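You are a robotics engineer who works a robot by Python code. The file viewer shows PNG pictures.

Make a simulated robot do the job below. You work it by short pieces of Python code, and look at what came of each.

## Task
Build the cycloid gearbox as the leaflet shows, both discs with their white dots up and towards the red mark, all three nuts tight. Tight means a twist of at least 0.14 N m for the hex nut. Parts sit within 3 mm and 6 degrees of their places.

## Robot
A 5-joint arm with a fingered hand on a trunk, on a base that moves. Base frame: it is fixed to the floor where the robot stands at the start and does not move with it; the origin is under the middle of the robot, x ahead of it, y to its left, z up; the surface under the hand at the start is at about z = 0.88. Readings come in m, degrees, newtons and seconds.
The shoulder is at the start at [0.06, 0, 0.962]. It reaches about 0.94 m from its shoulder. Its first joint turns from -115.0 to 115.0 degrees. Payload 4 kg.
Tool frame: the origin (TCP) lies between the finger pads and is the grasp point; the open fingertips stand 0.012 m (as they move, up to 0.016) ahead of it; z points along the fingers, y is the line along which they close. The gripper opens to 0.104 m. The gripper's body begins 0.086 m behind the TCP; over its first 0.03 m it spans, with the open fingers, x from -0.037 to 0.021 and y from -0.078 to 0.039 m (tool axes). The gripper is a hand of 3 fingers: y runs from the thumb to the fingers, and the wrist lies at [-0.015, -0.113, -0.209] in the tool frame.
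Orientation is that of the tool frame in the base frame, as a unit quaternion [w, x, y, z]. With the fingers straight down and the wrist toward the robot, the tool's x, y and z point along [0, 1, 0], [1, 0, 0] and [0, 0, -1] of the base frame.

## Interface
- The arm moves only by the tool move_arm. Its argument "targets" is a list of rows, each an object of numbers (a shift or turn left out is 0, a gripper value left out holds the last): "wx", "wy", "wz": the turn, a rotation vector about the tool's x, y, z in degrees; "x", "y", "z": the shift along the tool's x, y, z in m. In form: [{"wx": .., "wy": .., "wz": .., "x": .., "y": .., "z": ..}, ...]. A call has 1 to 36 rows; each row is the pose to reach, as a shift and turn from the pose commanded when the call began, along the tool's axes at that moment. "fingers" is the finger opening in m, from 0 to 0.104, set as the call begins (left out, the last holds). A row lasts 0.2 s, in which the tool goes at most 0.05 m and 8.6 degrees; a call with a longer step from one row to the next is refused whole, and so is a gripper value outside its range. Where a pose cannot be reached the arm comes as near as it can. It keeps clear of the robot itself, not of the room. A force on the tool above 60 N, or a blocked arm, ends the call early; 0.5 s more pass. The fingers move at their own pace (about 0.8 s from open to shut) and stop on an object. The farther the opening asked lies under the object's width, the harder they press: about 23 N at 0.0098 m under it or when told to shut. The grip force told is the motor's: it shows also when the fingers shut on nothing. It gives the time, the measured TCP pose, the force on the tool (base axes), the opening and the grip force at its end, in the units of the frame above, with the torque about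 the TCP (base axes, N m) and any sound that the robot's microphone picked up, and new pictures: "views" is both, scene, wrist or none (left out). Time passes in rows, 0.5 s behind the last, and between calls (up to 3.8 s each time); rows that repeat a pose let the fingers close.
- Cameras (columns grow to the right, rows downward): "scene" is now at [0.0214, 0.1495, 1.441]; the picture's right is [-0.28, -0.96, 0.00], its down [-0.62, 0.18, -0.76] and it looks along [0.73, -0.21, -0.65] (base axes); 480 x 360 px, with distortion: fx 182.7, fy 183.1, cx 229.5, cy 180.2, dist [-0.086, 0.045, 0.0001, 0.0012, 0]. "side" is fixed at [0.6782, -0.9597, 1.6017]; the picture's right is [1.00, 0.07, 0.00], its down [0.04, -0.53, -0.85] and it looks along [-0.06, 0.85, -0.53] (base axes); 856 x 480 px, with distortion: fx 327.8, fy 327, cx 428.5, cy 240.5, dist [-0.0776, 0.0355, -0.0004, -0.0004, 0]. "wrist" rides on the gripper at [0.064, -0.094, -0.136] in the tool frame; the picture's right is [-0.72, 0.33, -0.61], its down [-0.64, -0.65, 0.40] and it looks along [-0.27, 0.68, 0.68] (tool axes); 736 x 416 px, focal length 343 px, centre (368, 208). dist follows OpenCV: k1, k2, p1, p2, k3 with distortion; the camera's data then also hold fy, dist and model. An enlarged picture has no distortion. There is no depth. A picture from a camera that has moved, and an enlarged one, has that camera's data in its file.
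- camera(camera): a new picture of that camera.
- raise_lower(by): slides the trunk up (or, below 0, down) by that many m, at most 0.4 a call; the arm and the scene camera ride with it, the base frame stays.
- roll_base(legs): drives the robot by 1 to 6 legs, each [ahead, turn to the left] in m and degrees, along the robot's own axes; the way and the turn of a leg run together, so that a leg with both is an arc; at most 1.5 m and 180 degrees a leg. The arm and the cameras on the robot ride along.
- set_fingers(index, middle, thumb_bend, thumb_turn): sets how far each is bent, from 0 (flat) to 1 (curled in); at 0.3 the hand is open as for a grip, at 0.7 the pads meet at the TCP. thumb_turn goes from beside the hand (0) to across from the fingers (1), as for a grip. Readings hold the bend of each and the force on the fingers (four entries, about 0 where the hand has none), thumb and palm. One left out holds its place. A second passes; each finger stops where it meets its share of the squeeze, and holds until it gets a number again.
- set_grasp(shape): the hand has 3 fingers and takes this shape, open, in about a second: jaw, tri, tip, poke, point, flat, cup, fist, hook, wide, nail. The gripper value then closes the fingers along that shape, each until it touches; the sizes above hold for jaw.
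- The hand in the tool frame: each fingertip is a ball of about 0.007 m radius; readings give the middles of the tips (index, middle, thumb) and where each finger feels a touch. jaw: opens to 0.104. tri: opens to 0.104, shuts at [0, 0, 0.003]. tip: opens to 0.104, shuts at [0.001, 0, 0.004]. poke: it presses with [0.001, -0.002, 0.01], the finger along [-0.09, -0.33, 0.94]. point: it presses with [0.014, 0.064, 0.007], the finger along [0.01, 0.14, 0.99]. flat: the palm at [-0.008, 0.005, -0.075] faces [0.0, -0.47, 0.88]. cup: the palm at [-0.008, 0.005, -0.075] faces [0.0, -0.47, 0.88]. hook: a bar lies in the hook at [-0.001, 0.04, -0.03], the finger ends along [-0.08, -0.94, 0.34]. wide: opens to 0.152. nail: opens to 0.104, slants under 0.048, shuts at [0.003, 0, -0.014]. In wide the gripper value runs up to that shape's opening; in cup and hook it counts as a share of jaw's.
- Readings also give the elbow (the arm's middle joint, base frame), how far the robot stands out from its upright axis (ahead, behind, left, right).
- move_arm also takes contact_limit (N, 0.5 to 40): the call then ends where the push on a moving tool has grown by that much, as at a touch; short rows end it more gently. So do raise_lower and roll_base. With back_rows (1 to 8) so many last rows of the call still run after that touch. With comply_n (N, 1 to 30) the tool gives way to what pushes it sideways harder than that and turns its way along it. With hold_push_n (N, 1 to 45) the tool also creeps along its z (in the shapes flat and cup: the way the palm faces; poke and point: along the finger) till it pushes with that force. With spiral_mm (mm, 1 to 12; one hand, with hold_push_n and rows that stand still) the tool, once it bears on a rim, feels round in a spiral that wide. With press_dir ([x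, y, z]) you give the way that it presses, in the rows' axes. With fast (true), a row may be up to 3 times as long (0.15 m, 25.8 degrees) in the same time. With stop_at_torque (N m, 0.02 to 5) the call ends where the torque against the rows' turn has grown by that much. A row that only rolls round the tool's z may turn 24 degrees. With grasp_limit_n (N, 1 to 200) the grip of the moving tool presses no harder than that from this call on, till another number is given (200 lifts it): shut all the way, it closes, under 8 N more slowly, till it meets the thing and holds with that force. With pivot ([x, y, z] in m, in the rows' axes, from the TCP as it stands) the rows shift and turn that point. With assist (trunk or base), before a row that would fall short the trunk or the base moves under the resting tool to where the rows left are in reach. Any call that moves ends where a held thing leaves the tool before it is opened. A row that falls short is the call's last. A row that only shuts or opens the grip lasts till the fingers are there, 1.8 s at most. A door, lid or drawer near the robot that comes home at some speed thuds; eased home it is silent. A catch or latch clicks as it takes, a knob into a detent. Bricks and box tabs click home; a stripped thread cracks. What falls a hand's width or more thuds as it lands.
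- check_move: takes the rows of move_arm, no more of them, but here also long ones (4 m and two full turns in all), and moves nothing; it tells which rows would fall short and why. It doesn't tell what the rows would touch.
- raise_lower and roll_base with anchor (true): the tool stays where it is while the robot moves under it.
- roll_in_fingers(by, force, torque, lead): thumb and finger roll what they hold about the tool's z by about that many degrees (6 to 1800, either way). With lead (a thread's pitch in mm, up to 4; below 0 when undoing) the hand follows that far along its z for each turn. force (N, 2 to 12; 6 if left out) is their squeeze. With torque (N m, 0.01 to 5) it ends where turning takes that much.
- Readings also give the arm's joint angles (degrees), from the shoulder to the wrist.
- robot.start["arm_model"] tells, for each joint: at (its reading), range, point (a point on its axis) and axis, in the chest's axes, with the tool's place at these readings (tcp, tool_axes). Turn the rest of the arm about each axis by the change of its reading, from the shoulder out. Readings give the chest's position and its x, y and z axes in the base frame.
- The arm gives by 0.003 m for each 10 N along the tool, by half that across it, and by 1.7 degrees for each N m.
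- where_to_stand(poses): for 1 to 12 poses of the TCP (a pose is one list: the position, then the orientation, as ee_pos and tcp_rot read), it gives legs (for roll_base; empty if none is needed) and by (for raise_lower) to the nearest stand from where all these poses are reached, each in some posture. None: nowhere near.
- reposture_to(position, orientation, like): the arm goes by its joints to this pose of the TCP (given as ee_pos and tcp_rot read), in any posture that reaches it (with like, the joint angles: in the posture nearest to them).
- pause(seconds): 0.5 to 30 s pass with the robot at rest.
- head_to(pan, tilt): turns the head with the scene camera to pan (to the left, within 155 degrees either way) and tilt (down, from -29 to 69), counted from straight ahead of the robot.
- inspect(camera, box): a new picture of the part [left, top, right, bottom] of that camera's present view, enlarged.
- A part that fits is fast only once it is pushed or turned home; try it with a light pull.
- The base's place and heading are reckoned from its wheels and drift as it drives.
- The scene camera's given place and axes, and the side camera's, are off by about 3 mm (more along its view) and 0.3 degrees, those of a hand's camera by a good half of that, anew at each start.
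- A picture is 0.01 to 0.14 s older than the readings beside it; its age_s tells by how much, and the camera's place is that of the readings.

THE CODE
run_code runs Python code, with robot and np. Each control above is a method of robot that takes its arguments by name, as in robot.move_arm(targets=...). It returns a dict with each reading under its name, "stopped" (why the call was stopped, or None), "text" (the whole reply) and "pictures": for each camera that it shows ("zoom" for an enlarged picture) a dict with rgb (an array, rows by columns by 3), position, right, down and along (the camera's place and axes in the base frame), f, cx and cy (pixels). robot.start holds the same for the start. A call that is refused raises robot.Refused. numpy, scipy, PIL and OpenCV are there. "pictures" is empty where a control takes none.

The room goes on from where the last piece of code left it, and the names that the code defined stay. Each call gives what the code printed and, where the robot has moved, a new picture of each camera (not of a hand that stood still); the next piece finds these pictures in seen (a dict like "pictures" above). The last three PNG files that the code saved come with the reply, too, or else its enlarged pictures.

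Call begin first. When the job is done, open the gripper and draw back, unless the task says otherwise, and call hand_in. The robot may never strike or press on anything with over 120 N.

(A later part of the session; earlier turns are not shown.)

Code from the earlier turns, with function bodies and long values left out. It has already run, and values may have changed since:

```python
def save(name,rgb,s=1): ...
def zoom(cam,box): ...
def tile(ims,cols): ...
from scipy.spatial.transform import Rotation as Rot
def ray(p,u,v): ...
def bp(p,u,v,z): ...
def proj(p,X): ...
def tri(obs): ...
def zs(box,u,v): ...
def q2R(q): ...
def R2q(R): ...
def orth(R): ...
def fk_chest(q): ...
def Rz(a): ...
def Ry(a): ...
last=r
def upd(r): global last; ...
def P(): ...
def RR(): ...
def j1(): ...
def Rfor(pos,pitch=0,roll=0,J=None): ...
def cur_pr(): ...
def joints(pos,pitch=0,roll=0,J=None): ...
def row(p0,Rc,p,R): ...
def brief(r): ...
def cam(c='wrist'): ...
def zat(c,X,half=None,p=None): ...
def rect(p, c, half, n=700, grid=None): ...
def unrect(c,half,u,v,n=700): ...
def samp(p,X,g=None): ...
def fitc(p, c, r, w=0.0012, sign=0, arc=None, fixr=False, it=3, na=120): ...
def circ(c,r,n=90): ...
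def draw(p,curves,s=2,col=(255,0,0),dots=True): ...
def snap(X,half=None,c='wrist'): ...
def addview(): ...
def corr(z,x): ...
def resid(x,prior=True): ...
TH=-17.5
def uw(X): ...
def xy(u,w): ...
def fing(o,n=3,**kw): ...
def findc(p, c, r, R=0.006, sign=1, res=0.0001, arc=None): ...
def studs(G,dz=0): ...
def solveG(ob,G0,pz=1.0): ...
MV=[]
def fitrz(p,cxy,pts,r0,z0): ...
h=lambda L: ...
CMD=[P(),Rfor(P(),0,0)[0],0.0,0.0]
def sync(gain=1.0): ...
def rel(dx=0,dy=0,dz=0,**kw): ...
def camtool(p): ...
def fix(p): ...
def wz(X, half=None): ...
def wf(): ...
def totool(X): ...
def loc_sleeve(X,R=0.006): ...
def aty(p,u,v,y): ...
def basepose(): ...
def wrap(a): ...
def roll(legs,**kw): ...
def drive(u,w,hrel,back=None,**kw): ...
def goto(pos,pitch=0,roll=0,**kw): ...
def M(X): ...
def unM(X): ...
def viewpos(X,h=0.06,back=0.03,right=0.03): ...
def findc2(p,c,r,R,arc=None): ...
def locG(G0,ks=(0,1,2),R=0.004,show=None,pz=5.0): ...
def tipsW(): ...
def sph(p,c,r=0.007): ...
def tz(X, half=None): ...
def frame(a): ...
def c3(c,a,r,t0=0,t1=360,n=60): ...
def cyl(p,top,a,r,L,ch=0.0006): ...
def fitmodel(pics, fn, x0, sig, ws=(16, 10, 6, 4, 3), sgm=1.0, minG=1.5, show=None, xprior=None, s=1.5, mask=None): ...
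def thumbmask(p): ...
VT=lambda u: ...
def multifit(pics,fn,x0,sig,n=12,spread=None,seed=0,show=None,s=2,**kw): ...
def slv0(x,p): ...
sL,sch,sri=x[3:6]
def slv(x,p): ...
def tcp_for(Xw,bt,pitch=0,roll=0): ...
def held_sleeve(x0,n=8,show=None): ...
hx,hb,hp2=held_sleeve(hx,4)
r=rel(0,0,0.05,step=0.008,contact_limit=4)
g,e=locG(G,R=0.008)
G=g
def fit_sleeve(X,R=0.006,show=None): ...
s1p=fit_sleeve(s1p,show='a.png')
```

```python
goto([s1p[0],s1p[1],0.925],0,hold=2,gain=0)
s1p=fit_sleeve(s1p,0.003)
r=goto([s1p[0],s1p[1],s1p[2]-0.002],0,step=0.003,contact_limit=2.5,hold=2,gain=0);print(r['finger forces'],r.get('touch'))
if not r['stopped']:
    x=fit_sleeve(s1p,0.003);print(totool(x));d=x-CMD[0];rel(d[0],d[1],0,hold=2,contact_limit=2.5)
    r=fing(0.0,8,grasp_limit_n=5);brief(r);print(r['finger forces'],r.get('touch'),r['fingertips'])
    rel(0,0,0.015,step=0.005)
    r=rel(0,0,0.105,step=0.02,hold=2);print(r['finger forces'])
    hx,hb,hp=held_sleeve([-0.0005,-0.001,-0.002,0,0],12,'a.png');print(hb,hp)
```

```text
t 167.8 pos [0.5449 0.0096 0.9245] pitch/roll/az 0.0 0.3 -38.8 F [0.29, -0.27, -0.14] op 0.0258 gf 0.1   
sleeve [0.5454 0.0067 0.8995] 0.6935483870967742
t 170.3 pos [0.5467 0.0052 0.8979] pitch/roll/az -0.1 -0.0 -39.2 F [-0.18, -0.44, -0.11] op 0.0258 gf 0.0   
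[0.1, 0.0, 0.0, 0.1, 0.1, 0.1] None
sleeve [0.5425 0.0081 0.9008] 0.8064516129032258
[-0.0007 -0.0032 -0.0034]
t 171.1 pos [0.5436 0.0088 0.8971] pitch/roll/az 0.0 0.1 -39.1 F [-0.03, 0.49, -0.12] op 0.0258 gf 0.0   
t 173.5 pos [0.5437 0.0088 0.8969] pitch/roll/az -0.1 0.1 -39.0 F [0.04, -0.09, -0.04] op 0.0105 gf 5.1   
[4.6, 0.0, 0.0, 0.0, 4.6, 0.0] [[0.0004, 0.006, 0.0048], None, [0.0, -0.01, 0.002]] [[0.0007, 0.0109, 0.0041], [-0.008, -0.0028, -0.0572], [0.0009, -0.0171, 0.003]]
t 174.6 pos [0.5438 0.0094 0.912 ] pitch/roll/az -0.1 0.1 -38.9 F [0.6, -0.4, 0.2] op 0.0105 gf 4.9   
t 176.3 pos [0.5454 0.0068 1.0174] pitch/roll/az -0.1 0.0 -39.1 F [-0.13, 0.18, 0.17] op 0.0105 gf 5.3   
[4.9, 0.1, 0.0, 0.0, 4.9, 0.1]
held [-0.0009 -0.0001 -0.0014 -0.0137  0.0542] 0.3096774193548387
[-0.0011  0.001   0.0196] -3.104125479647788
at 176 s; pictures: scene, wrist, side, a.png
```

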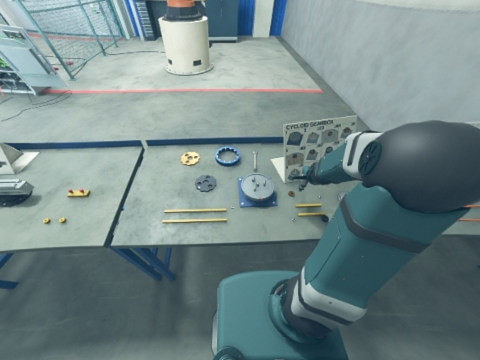

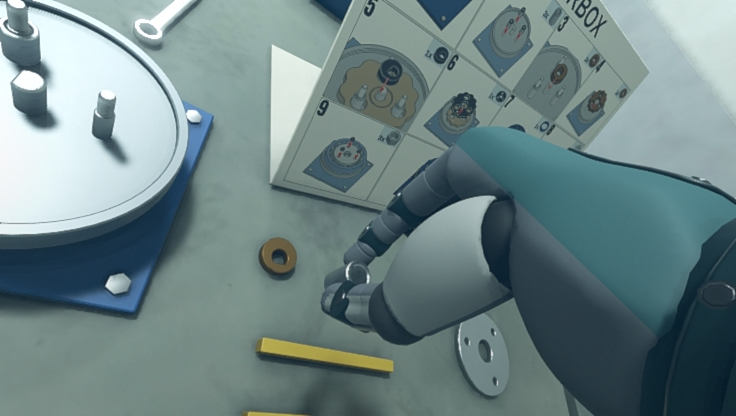

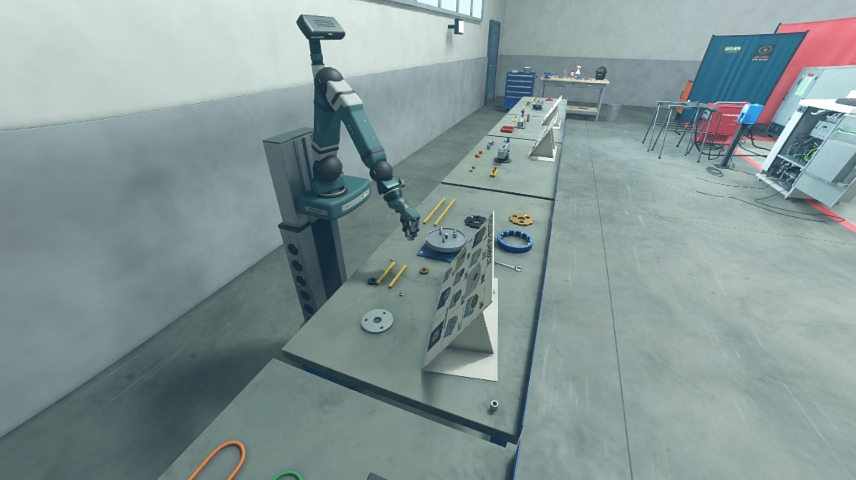

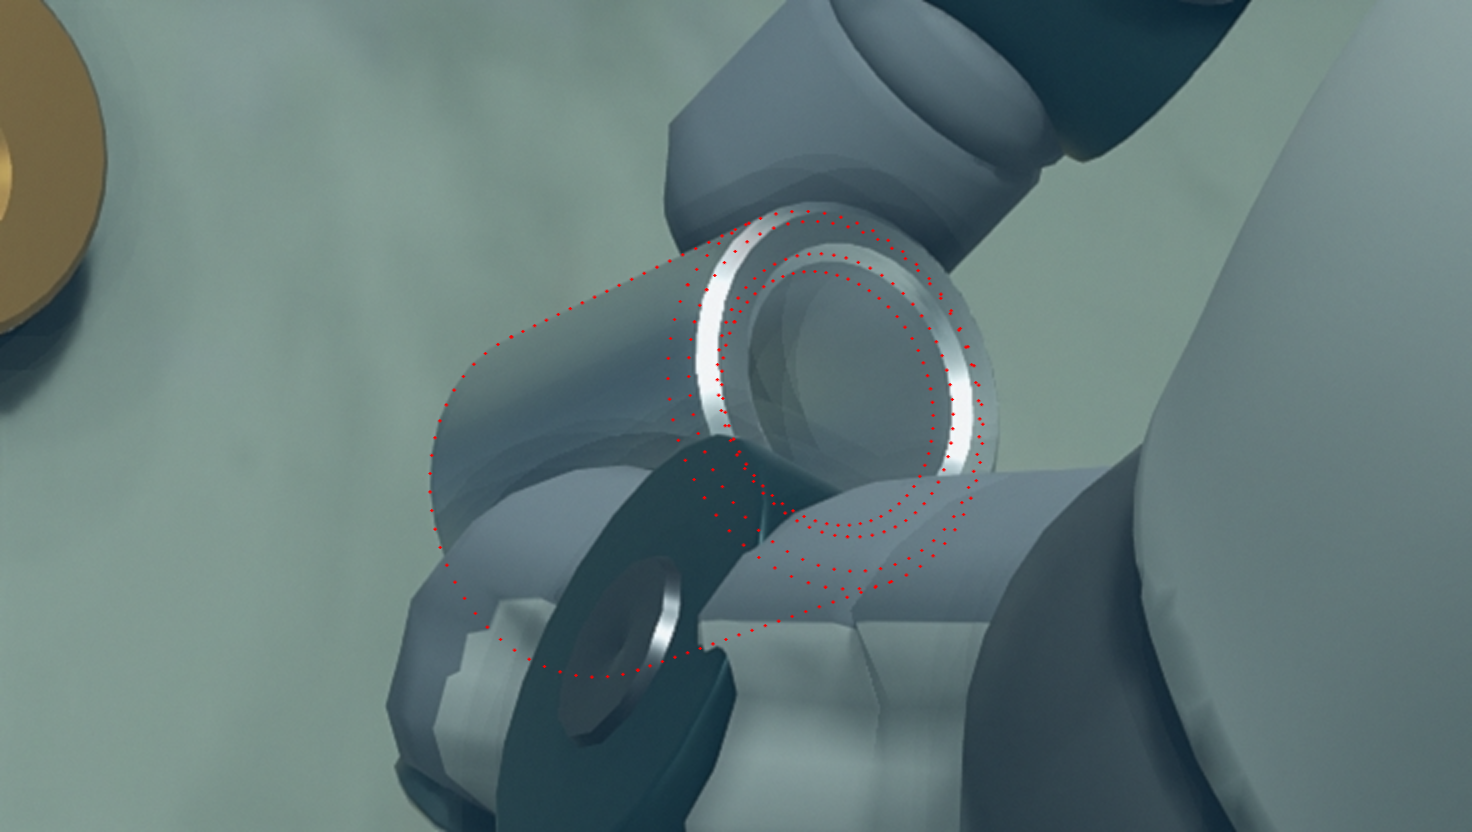

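```python
hx,hb,hp=held_sleeve([-0.0008,-0.0003,-0.003,0,0],16,'a.png');print(hb,hp)
goto(tcp_for(studs(G,0.05)[1],hb,hp),hp,hold=2)
def chk(tag):
    g,e=locG(G);print(tag,'g-G',((g-G)[:3]*1e3).round(2),'yaw',round(g[3],2),'ee-cmd',((P()-CMD[0])*1e3).round(1),last['joint angles'],last['chest position'],round(e,2));return g
chk('start')
upd(robot.pause(seconds=2));chk('pause')
rel(0,0,-0.01,step=0.003,contact_limit=2.5,quiet=True);chk('down10')
rel(0,0,-0.01,step=0.003,contact_limit=2.5,quiet=True);chk('down20')
rel(0,0,0,hold=8,quiet=True);chk('hold')
rel(0,0,-0.01,step=0.003,contact_limit=2.5,quiet=True);chk('down30')
rel(0,0,0.03,step=0.01,quiet=True);chk('up30')
rel(0,0,-0.03,step=0.003,contact_limit=2.5,quiet=True,gain=0);chk('down30')
rel(0,0,0,hold=8,quiet=True);chk('hold')
```

```text
held [-0.0008 -0.0003 -0.0033  0.0221 -0.0066] 0.6096774193548387
[-0.0003 -0.0004  0.0178] 0.37959316074843097
t 178.5 pos [0.6485 0.1699 1.0346] pitch/roll/az 0.5 0.2 -15.5 F [0.05, 0.26, -0.04] op 0.0105 gf 5.0   
stud 2 poor 0.43333333333333335 0.0028904031245640363
start g-G [ 0.23 -0.12 -0.75] yaw 12.25 ee-cmd [-0.2  1.5 -0.4] [-4.1, 11.5, 0.0, 127.0, 0.0, 4.2, 0.1] [0.1231, 0.3049, 1.1594] 0.02
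stud 2 poor 0.49166666666666664 0.0029915266646004996
pause g-G [ 0.22 -0.08 -0.73] yaw 12.27 ee-cmd [-0.2  1.4 -0.4] [-4.1, 11.5, 0.0, 127.0, 0.0, 4.1, 0.2] [0.123, 0.3048, 1.1594] 0.02
stud 2 poor 0.5083333333333333 0.00305092419137033
down10 g-G [-0.65  0.87 -0.68] yaw 12.29 ee-cmd [ 0.7  0.  -0.7] [-4.0, 12.9, 0.0, 127.2, 0.0, 2.6, 0.1] [0.1232, 0.3047, 1.1594] 0.01
stud 2 poor 0.475 0.003000575003950893
down20 g-G [-0.95  0.99 -0.12] yaw 12.24 ee-cmd [ 1.1 -0.7  0. ] [-4.0, 14.3, 0.0, 127.5, 0.0, 0.9, 0.1] [0.1232, 0.3047, 1.1594] 0.0
stud 2 poor 0.38333333333333336 0.0030152172714835806
hold g-G [-0.91  1.02 -0.52] yaw 12.25 ee-cmd [ 1.1 -0.8  0.3] [-4.0, 14.2, 0.0, 127.5, 0.0, 0.9, 0.1] [0.1231, 0.3048, 1.1594] 0.01
stud 2 poor 0.475 0.0030327751618813748
down30 g-G [-1.36  1.67 -0.97] yaw 12.29 ee-cmd [ 1.5 -1.1  1. ] [-4.0, 15.6, 0.0, 127.7, 0.0, -0.7, 0.1] [0.123, 0.3047, 1.1594] 0.02
stud 2 poor 0.43333333333333335 0.0029571430422926964
up30 g-G [-0.99  0.76 -0.91] yaw 12.29 ee-cmd [-0.1 -0.6  0.9] [-4.0, 11.6, 0.0, 126.7, 0.0, 4.3, 0.1] [0.1232, 0.3047, 1.1594] 0.02
stud 2 poor 0.43333333333333335 0.0030238015643353064
down30 g-G [ 0.    0.25 -0.36] yaw 12.28 ee-cmd [-0.3  0.3  0.3] [-4.0, 15.4, 0.0, 128.0, 0.0, -0.8, 0.1] [0.1232, 0.3047, 1.1594] 0.01
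stud 2 poor 0.5166666666666667 0.003045533680257321
hold g-G [ 0.09  0.23 -0.46] yaw 12.27 ee-cmd [-0.4  0.3  0.4] [-4.0, 15.4, 0.0, 128.0, 0.0, -0.8, 0.1] [0.1231, 0.3048, 1.1594] 0.01
at 191 s; pictures: scene, wrist, side, a.png
```

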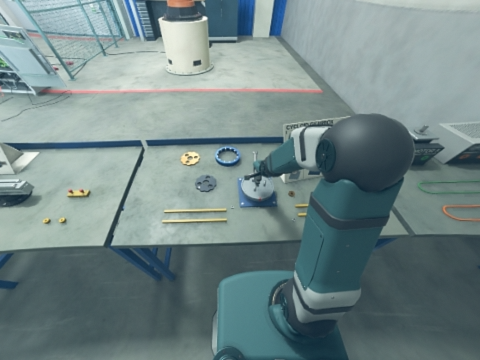

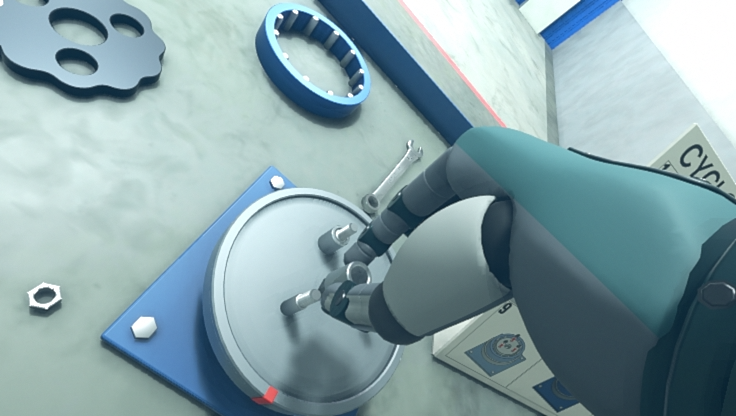

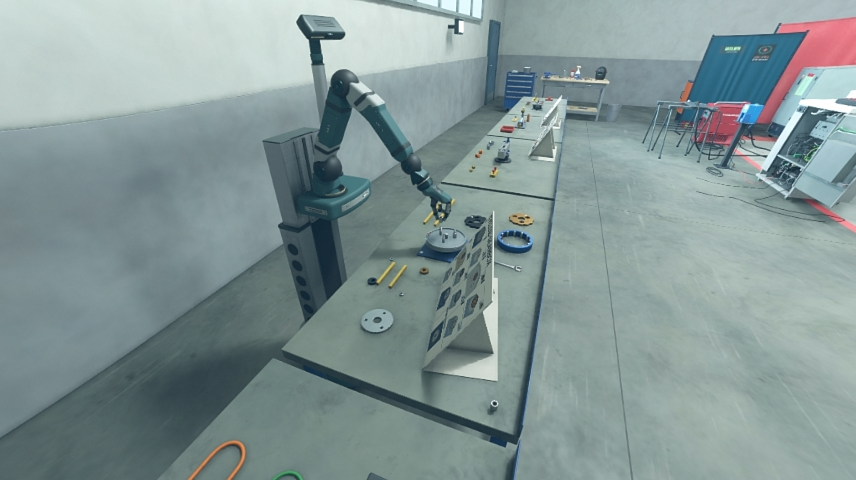

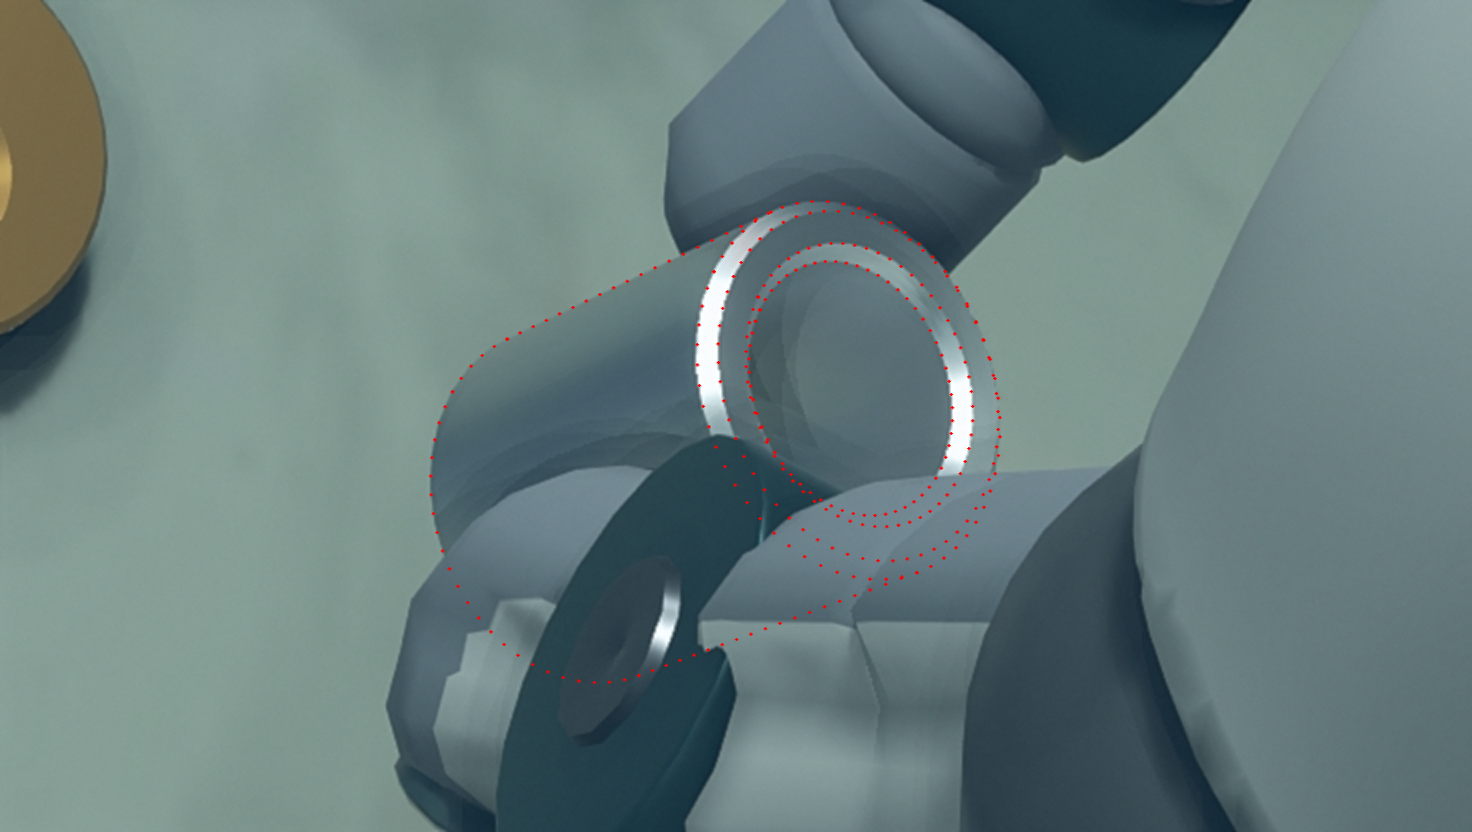

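```python
def arc(c,r,z,a0=0,a1=360,n=120):
    t=np.radians(np.linspace(a0,a1,n));return np.stack([c[0]+r*np.cos(t),c[1]+r*np.sin(t),np.full(n,z)],1)
def tilt(Cs,c,tx,ty):
    Q=Rot.from_rotvec([tx,ty,0]).as_matrix();return [(C-c)@Q.T+c for C in Cs]
def basefn_cal(x,p):
    Cs=[arc(s,0.003,s[2],n=40) for s in studs(x[:4])]+[arc(x,x[6],x[2]+x[8],n=200),arc(x,x[7],x[2]+x[8],n=200)]
    return tilt(Cs,x[:3],x[4],x[5])
for i,m in enumerate(MV):
    x,q=multifit([m['big'],m['mid']],basefn_cal,np.r_[m['g'],0,0,0.0792,0.0730,-0.0325],[.001,.001,.001,.5,.01,.01,.001,.001,.002],n=6,spread=[0,0,0,0,0.002,0.002,.0003,.0003,.0005],ws=(6,4,3,2),minG=2,show='m%d.png'%i if i<3 else None,s=1.5)
    print(x[:4]-m['g'],np.degrees(x[4:6]),x[6:]*1e3,q)
```

```text
[-0.     -0.     -0.0002  0.0027] [ 0.0996 -0.0406] [ 78.9172  73.5657 -31.7965] 0.6605769230769231
[-0.      0.     -0.      0.0159] [ 0.1134 -0.2196] [ 79.0499  73.7185 -32.7525] 0.7125
[-0.0001 -0.      0.      0.1061] [ 0.2737 -0.1633] [ 78.9489  73.4356 -32.2734] 0.7134615384615385
at 191 s; pictures: m0.png, m1.png, m2.png
```

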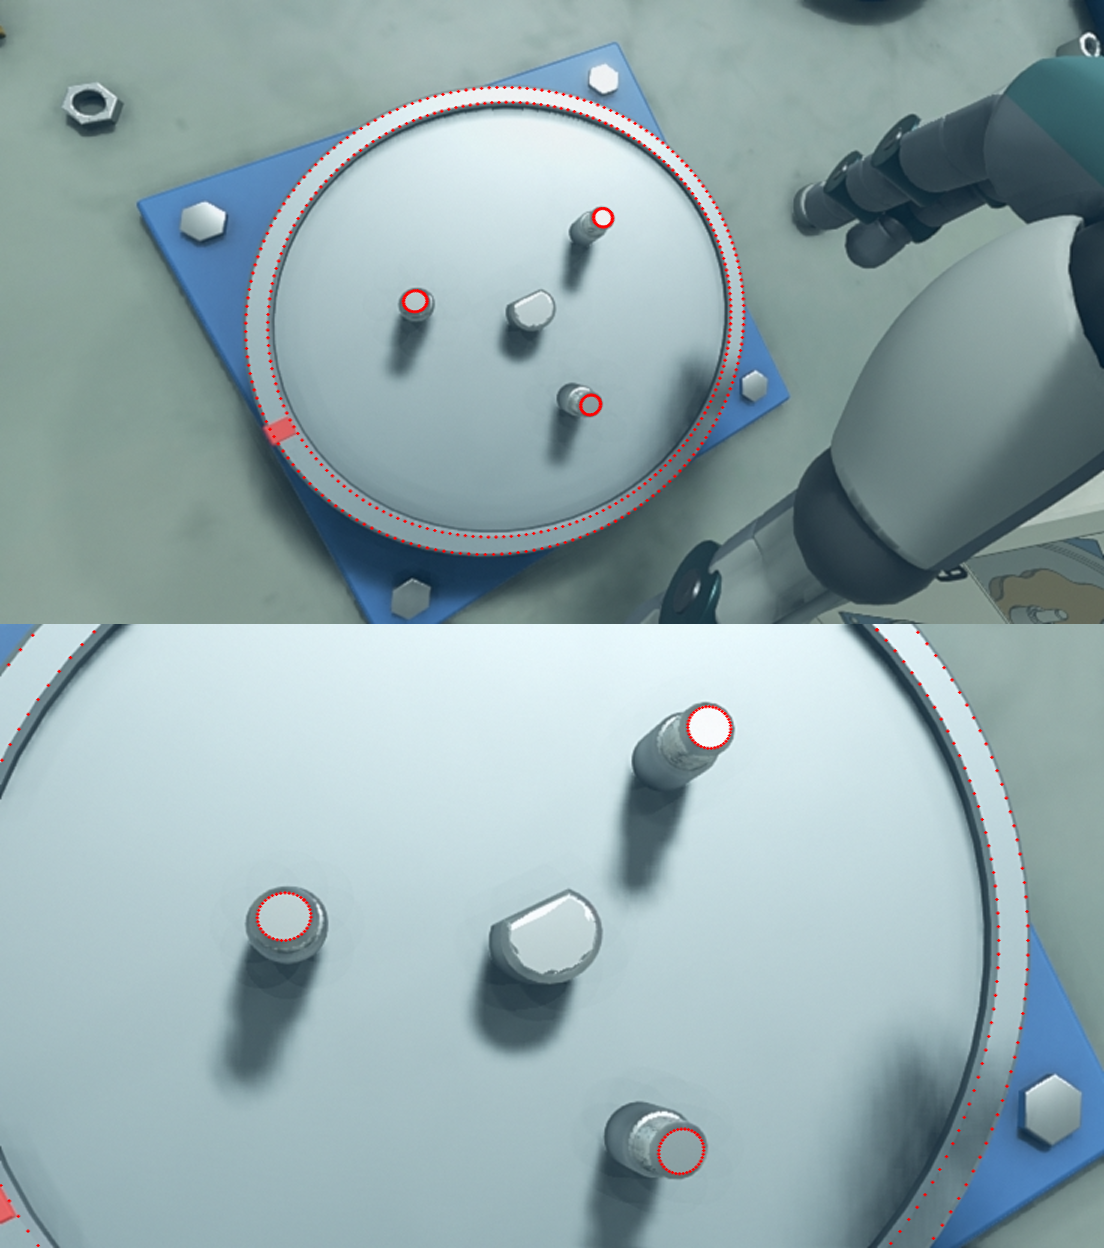

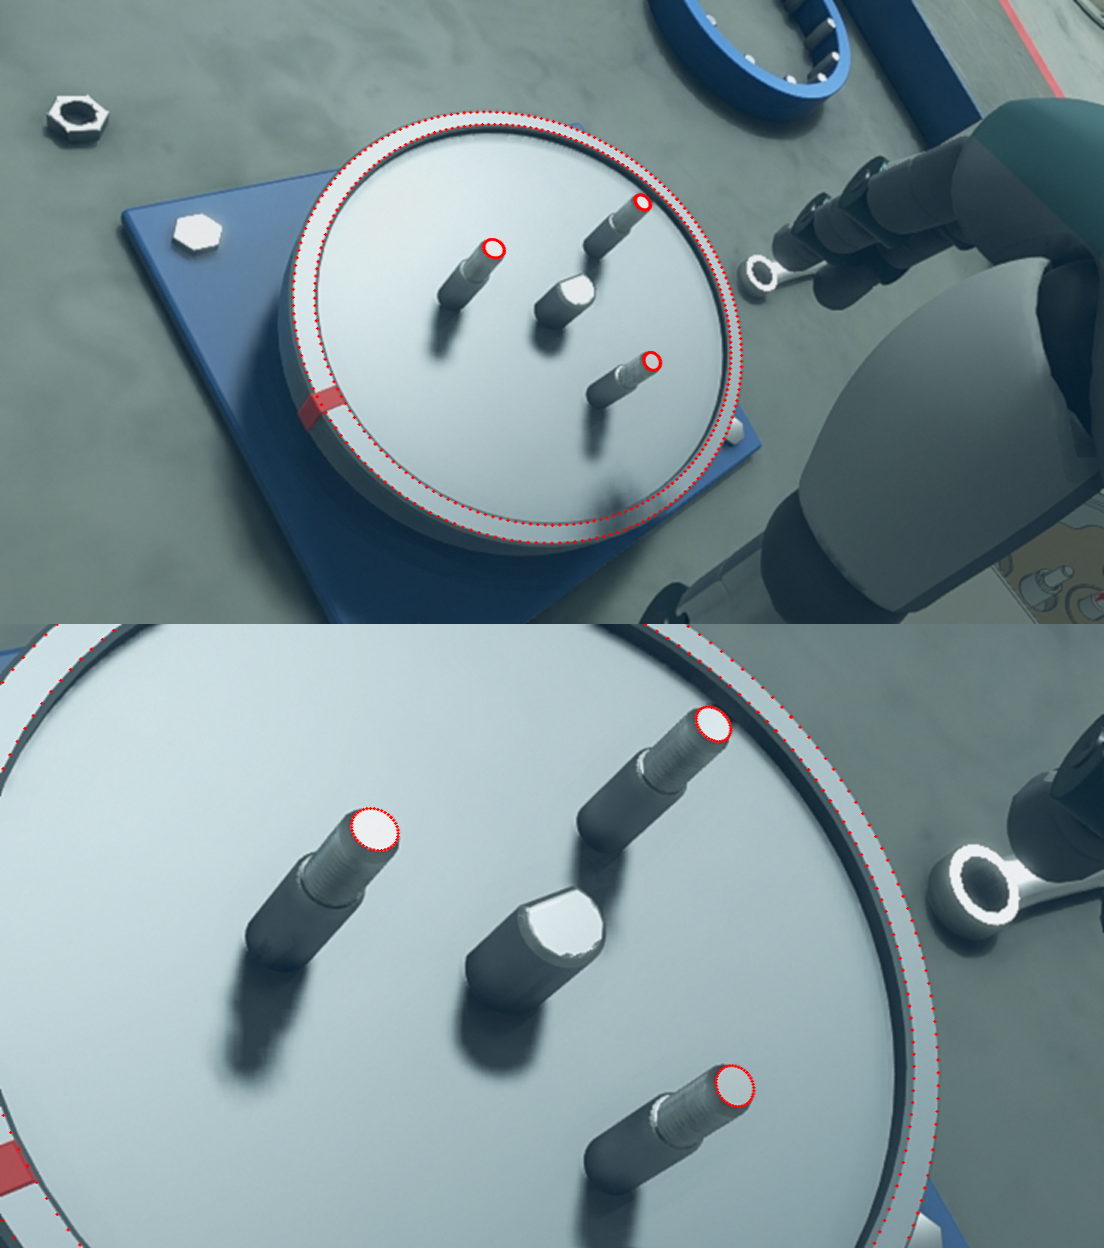

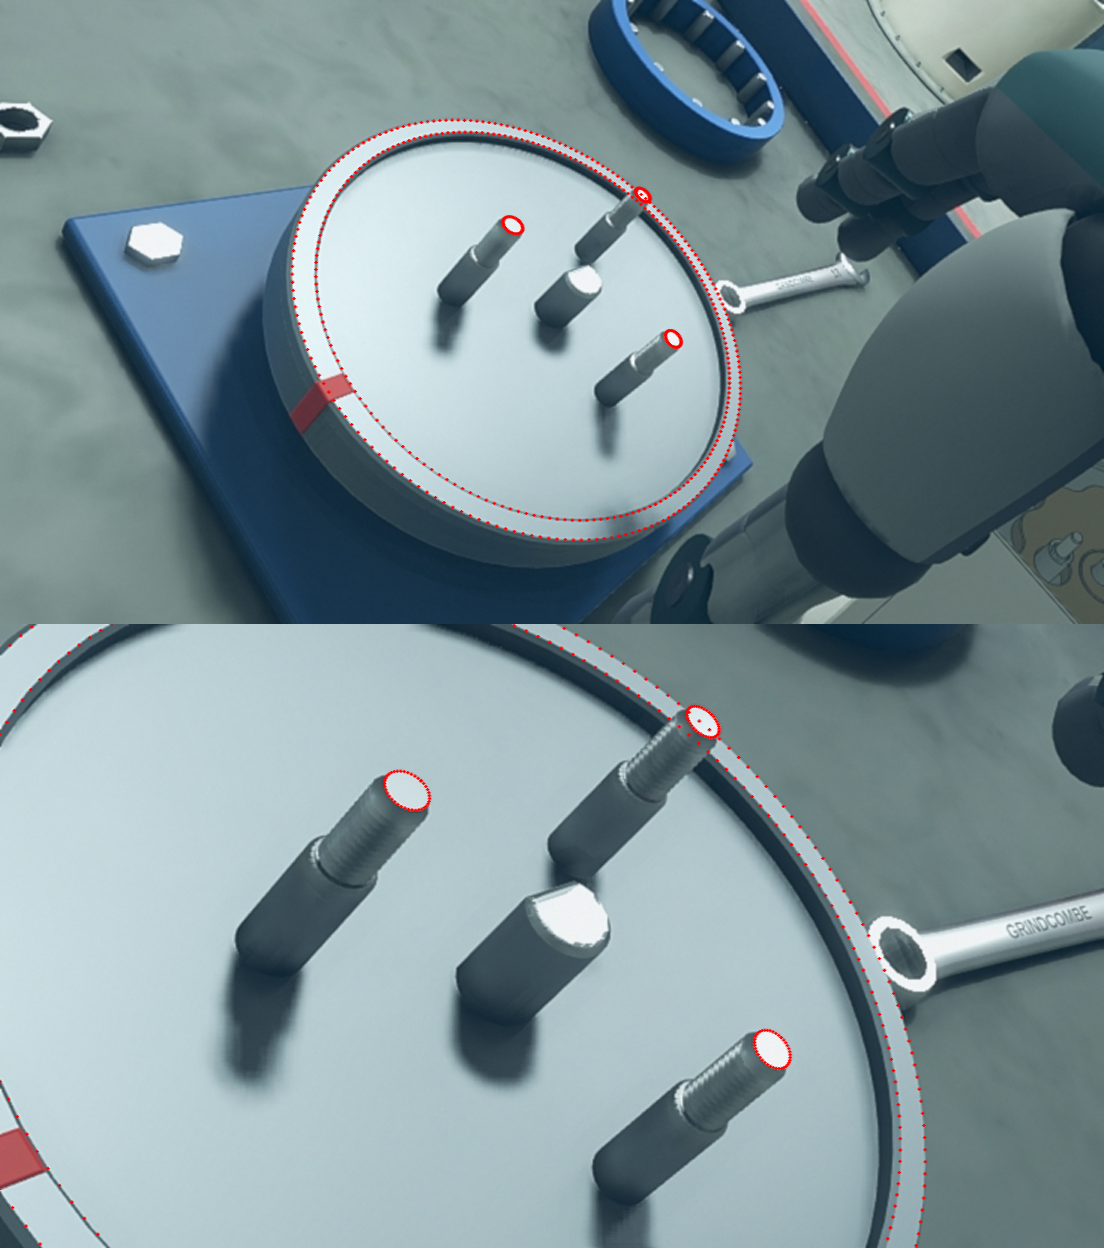

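```python
def basefn(x,p): return basefn_cal(np.r_[x[:6],0.0790,0.0736,-0.0325],p)
def locB(G0,show=None,ws=(8,5,3,2),n=3,extra=None,fn=None,zs=True):
    pics=[wz([G0[0],G0[1],G0[2]-0.033],270)]
    if zs: pics+=[wz(s) for s in studs(G0) if 10<proj(wf_,s)[0][1]<406] if False else [wz(s) for s in studs(G0)]
    fn=basefn if fn is None else fn
    x,q=fitmodel(pics[:1],fn,np.r_[G0[:4],0,0],[.003,.003,.002,.3,.005,.005],ws=ws,minG=2)
    x,q=multifit(pics,fn,x,[.003,.003,.002,.3,.005,.005],n=n,spread=[.0002,.0002,.0002,0,0,0],ws=(6,4,3,2),minG=2)
    if show: save(show,tile([draw(p,fn(x,p),1) for p in pics],2))
    return x
def servo(k,dz,hb,hp,lim=2.5,step=0.002):
    global G
    r=goto(tcp_for(studs(G,dz)[k],hb,hp),hp,step=step,contact_limit=lim,gain=0,quiet=True)
    x=locB(G);G=x[:4];print(dz,'off',((CMD[0]+CMD[1]@hb-studs(G)[k])*1e3).round(2),'F',r['wrist_force'],'tilt',np.degrees(x[4:6]).round(2),'STOP' if r['stopped'] else '');return r
x=locB(G,'a.png');print(x,locG(G)[0]);G=x[:4]
for dz in (0.006,0.002,-0.005,-0.011,-0.014,-0.020,-0.028,-0.037):
    r=servo(1,dz,hb,hp)
    if r['stopped']: break
save('b.png',tz([0,0,0.005],90)['rgb'],1.5)
```

```text
stud 2 poor 0.49166666666666664 0.003130536201974608
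[ 0.6715  0.1426  0.9667 12.3222  0.0002 -0.0026] [ 0.6714  0.1427  0.9669 12.2719]
0.006 off [ 0.56 -1.02  5.29] F [-0.9, 0.4, -0.8] tilt [ 0.07 -0.19] 
0.002 off [-0.68  0.32  2.07] F [1.1, 0.3, -1.4] tilt [-0.03 -0.14] 
-0.005 off [ 0.53  0.26 -4.43] F [-0.5, -0.2, 0.4] tilt [-0.02 -0.2 ] 
-0.011 off [ -0.16  -0.05 -11.47] F [-0.2, 0.6, -0.8] tilt [ 0.06 -0.22] 
-0.014 off [ -0.17  -0.02 -13.52] F [0.3, 0.3, -1.3] tilt [-0.04 -0.22] 
-0.02 off [ -0.62   0.64 -19.79] F [-1.2, 0.4, 0.0] tilt [-0.07 -0.71] 
-0.028 off [  1.25   0.56 -27.93] F [-1.8, 0.9, 0.0] tilt [-0.05 -0.16] STOP
at 200 s; pictures: scene, wrist, side, a.png, b.png
```

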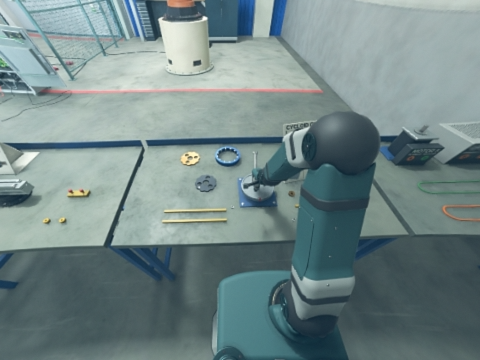

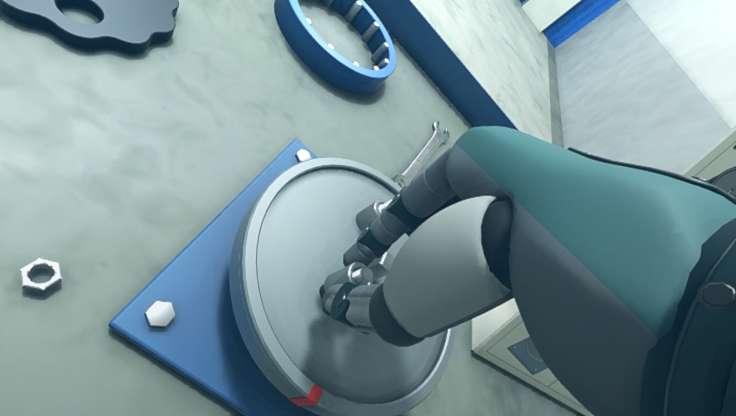

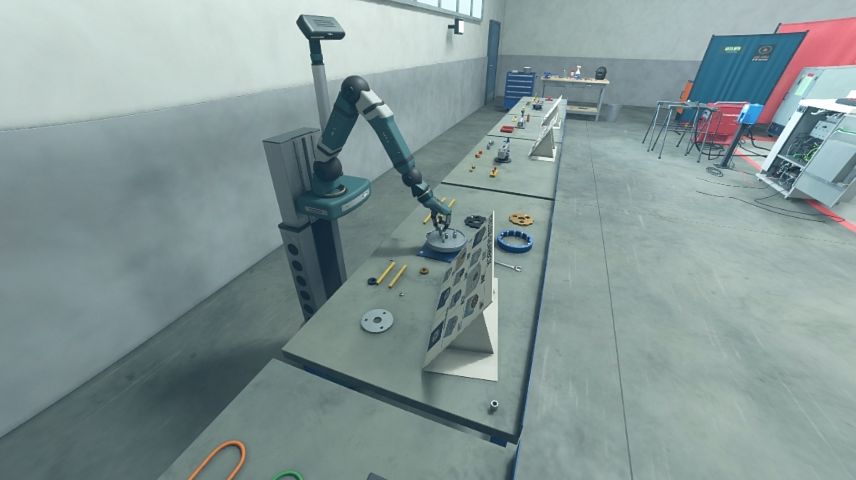

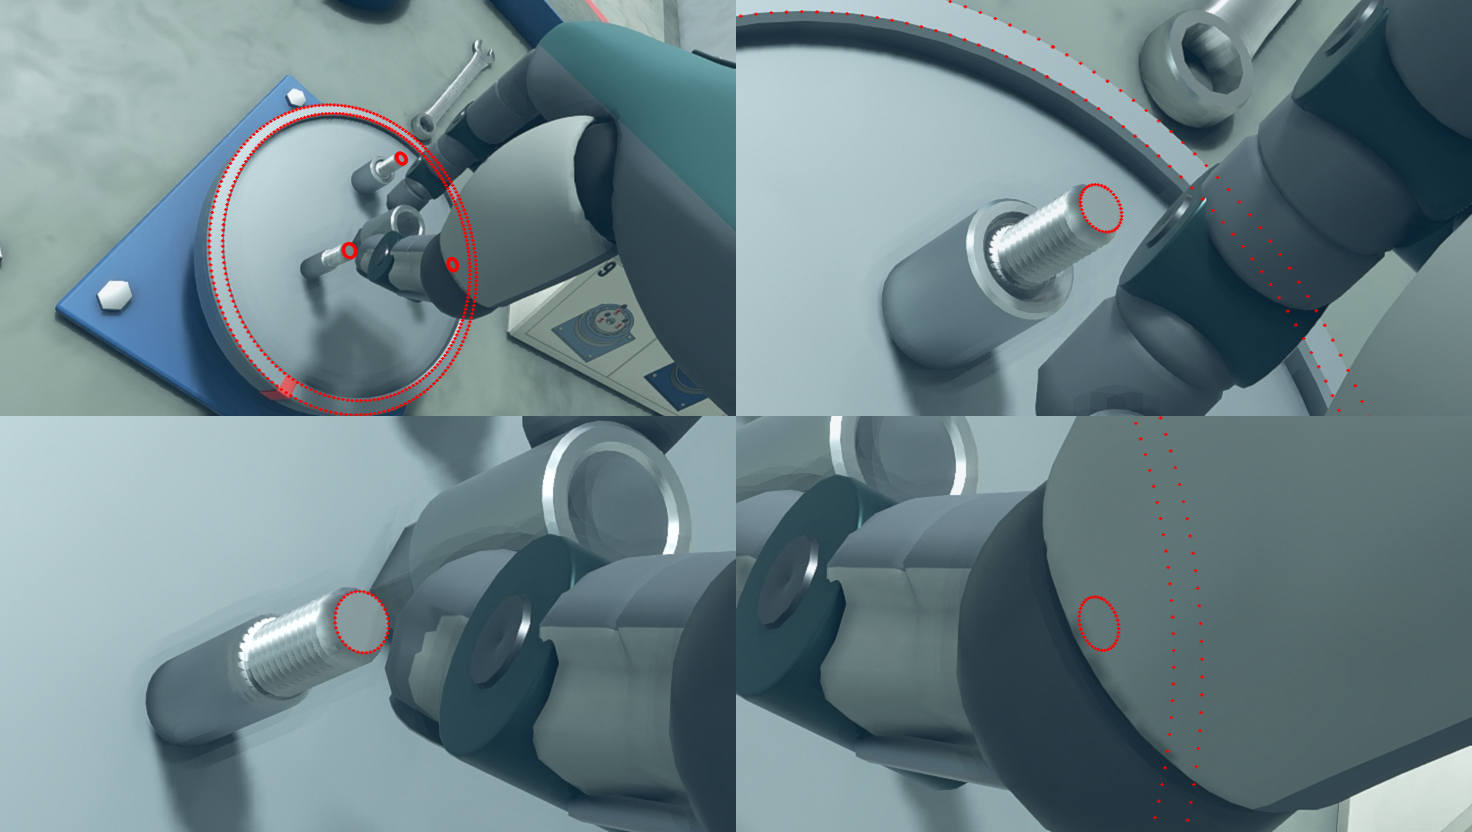

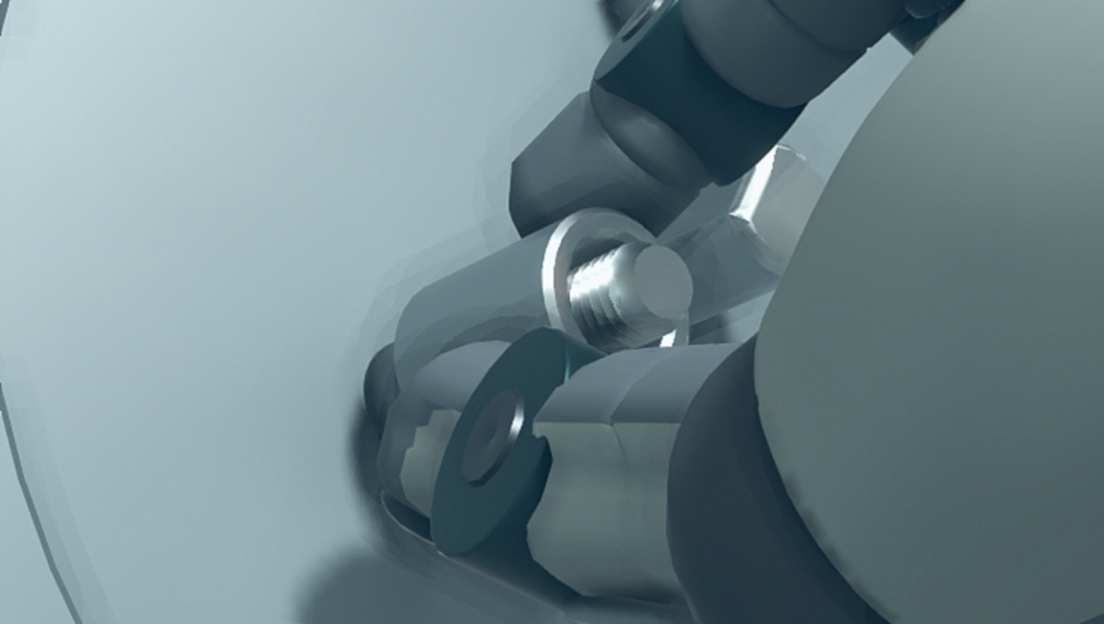

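```python
r=servo(1,-0.032,hb,hp,3.5)
r=servo(1,-0.0365,hb,hp,3.5)
r=fing(0.025,5);brief(r);print(r['finger forces'])
r=rel(0,0,0.05,step=0.008,contact_limit=4)
goto(viewpos(G[:3]),0,hold=2)
x=locB(G);print(x);G=x[:4]
save('a.png',wz(G[:3]-[0,0,0.02],110)['rgb'],1.5)
```

```text
-0.032 off [  0.32  -0.64 -31.52] F [0.2, 1.8, 0.4] tilt [-0.05 -0.16] 
-0.0365 off [ -0.66  -0.42 -36.01] F [0.4, 1.7, -0.1] tilt [-0.04 -0.16] 
t 204.1 pos [0.6472 0.1681 0.9478] pitch/roll/az 0.3 -0.1 -15.8 F [0.26, -0.03, 0.18] op 0.0259 gf 0.1   
[0.0, 0.0, 0.1, 0.0, 0.0, 0.1]
t 206.6 pos [0.6484 0.1687 0.9987] pitch/roll/az 0.3 0.0 -15.7 F [-0.7, -0.1, 1.0] op 0.0259 gf 0.1   
t 207.7 pos [0.6327 0.1252 1.0268] pitch/roll/az -0.0 0.2 -21.2 F [-0.23, -0.48, 0.23] op 0.0259 gf 0.1   
[ 0.672   0.1428  0.9666 12.3372  0.0012 -0.0012]
at 208 s; pictures: scene, wrist, side, a.png
```

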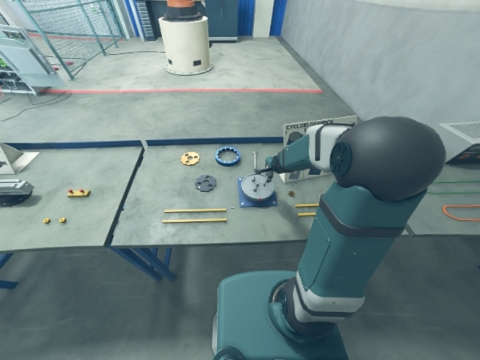

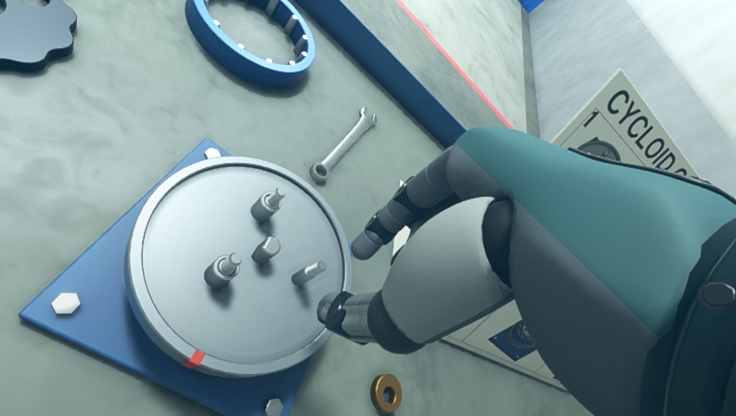

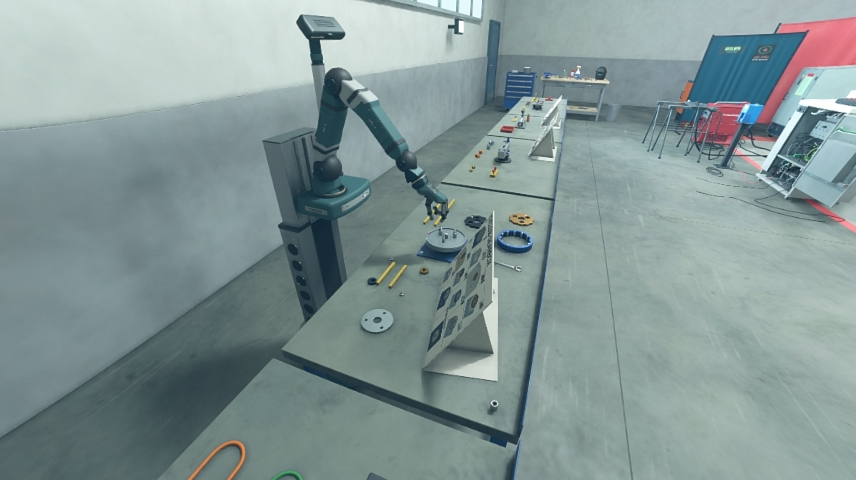

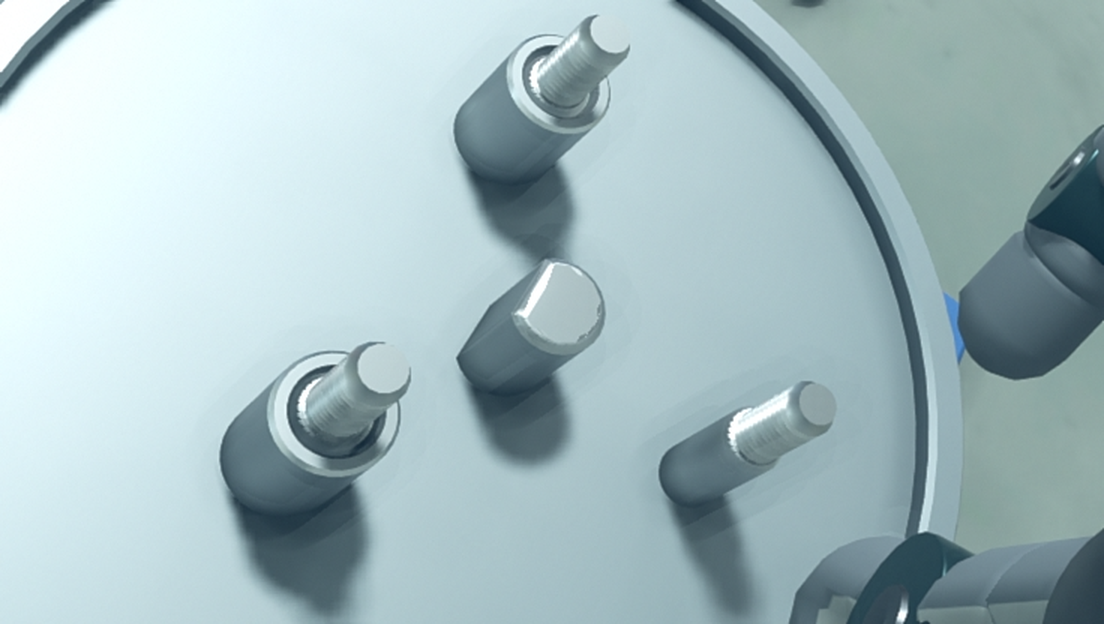

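```python
def stow(h=1.25,r=0.46):
    c,hd=basepose();J=j1()
    goto(np.r_[CMD[0][:2],max(CMD[0][2],1.10)],CMD[2],quiet=True)
    return goto(np.r_[J[:2]+r*np.array([np.cos(np.radians(hd+2)),np.sin(np.radians(hd+2))]),h],0)
stow()
c,h=basepose()
roll([[-0.13,0],[0,wrap(TH-90-h)],[1.10,0],[0,90]])
r=upd(robot.head_to(pan=15,tilt=55));sD=r['pictures']['scene'];save('a.png',sD['rgb'],2)
```

```text
t 210.3 pos [0.6168 0.1451 1.2501] pitch/roll/az 0.1 -0.0 -19.4 F [-0.2, 0.1, 1.1] op 0.0258 gf 0.1   
base uw [-0.1288 -0.7418] head rel 0.7 odo [-0.3472, -0.6668, -16.8]
at 225 s; pictures: scene, wrist, side, a.png
```

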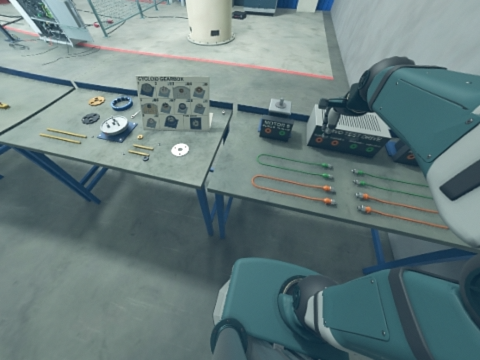

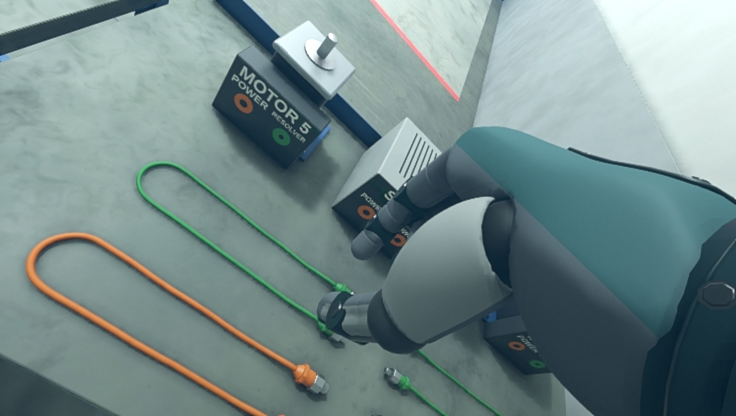

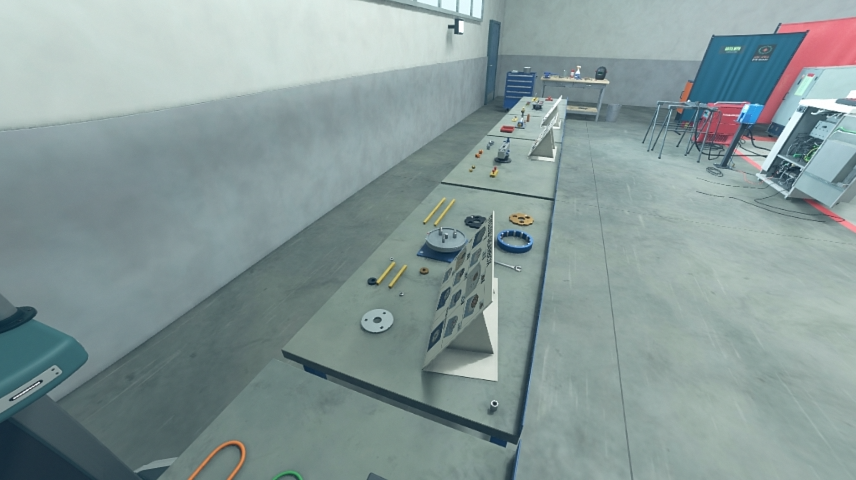

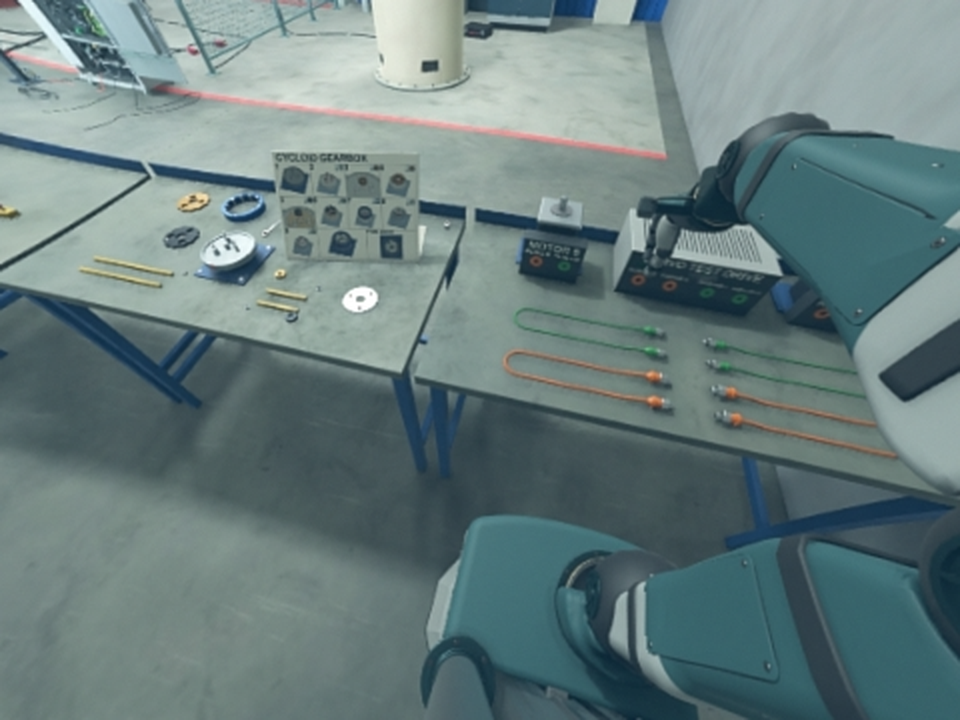

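```python
wD=wf()
for nm,u,v,z in [('leg foot',445,476,0),('leg foot2',423,471,0),('corner',405,372,.88),('corner2',416,377,.88),('edge',900,478,.88),('sleeve',446.5,225,.895),('lf BR',417,261,.88),('lf TR',419,154,1.142),('cover',360,298,.885),('motor BL',519,273,.88)]:
    print(nm,uw(bp(sD,u/2,v/2,z)))
X,e=tri([(sD,564/2,198/2),(wD,331,37)]);print('motor shaft',uw(X),X[2],e)
X,e=tri([(sD,537/2,219/2),(wD,274,42)]);print('motor top corner',uw(X),X[2],e)
X,e=tri([(sD,629/2,211/2),(wD,408,118)]);print('box corner',uw(X),X[2],e)
print(uw(bp(sD,519/2,273/2,.88)))
```

```text
leg foot [ 0.3474 -0.3517]
leg foot2 [ 0.3419 -0.25  ]
corner [ 0.3077 -0.2923]
corner2 [ 0.3015 -0.3227]
edge [ 0.3392 -1.3545]
sleeve [ 0.8796 -0.2232]
lf BR [ 0.6987 -0.1833]
lf TR [ 0.8319 -0.1656]
cover [ 0.5024 -0.0838]
motor BL [ 0.7302 -0.4944]
motor shaft [ 0.8411 -0.5739] 1.0788248694945959 [0.004839127953739102, 0.004839127953739296]
motor top corner [ 0.8052 -0.5135] 1.0214400957610155 [0.0018532692625772877, 0.0018532692625773666]
box corner [ 0.7506 -0.7355] 1.1268321237246437 [0.008888986422842105, 0.008888986422842297]
[ 0.7302 -0.4944]
at 225 s; pictures: none, as the robot has not moved
```

```python
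roll([[0,-3.0]])
r=roll([[0.25,0]],contact_limit=10);print(r['text'].split('\n')[-2:])
sE=r['pictures']['scene'];save('a.png',sE['rgb'],2)
```

```text
base uw [-0.1289 -0.7413] head rel -2.3 odo [-0.3469, -0.6705, -19.6]  
base uw [ 0.113  -0.7485] head rel -2.2 odo [-0.1195, -0.7472, -20.0]  
['chest axes: [[0.9414, -0.3374, 0.0004], [0.3374, 0.9414, -0.0001], [-0.0003, 0.0002, 1.0]]', 'head pan, tilt: [15.0, 55.0]']
at 232 s; pictures: scene, wrist, side, a.png
```

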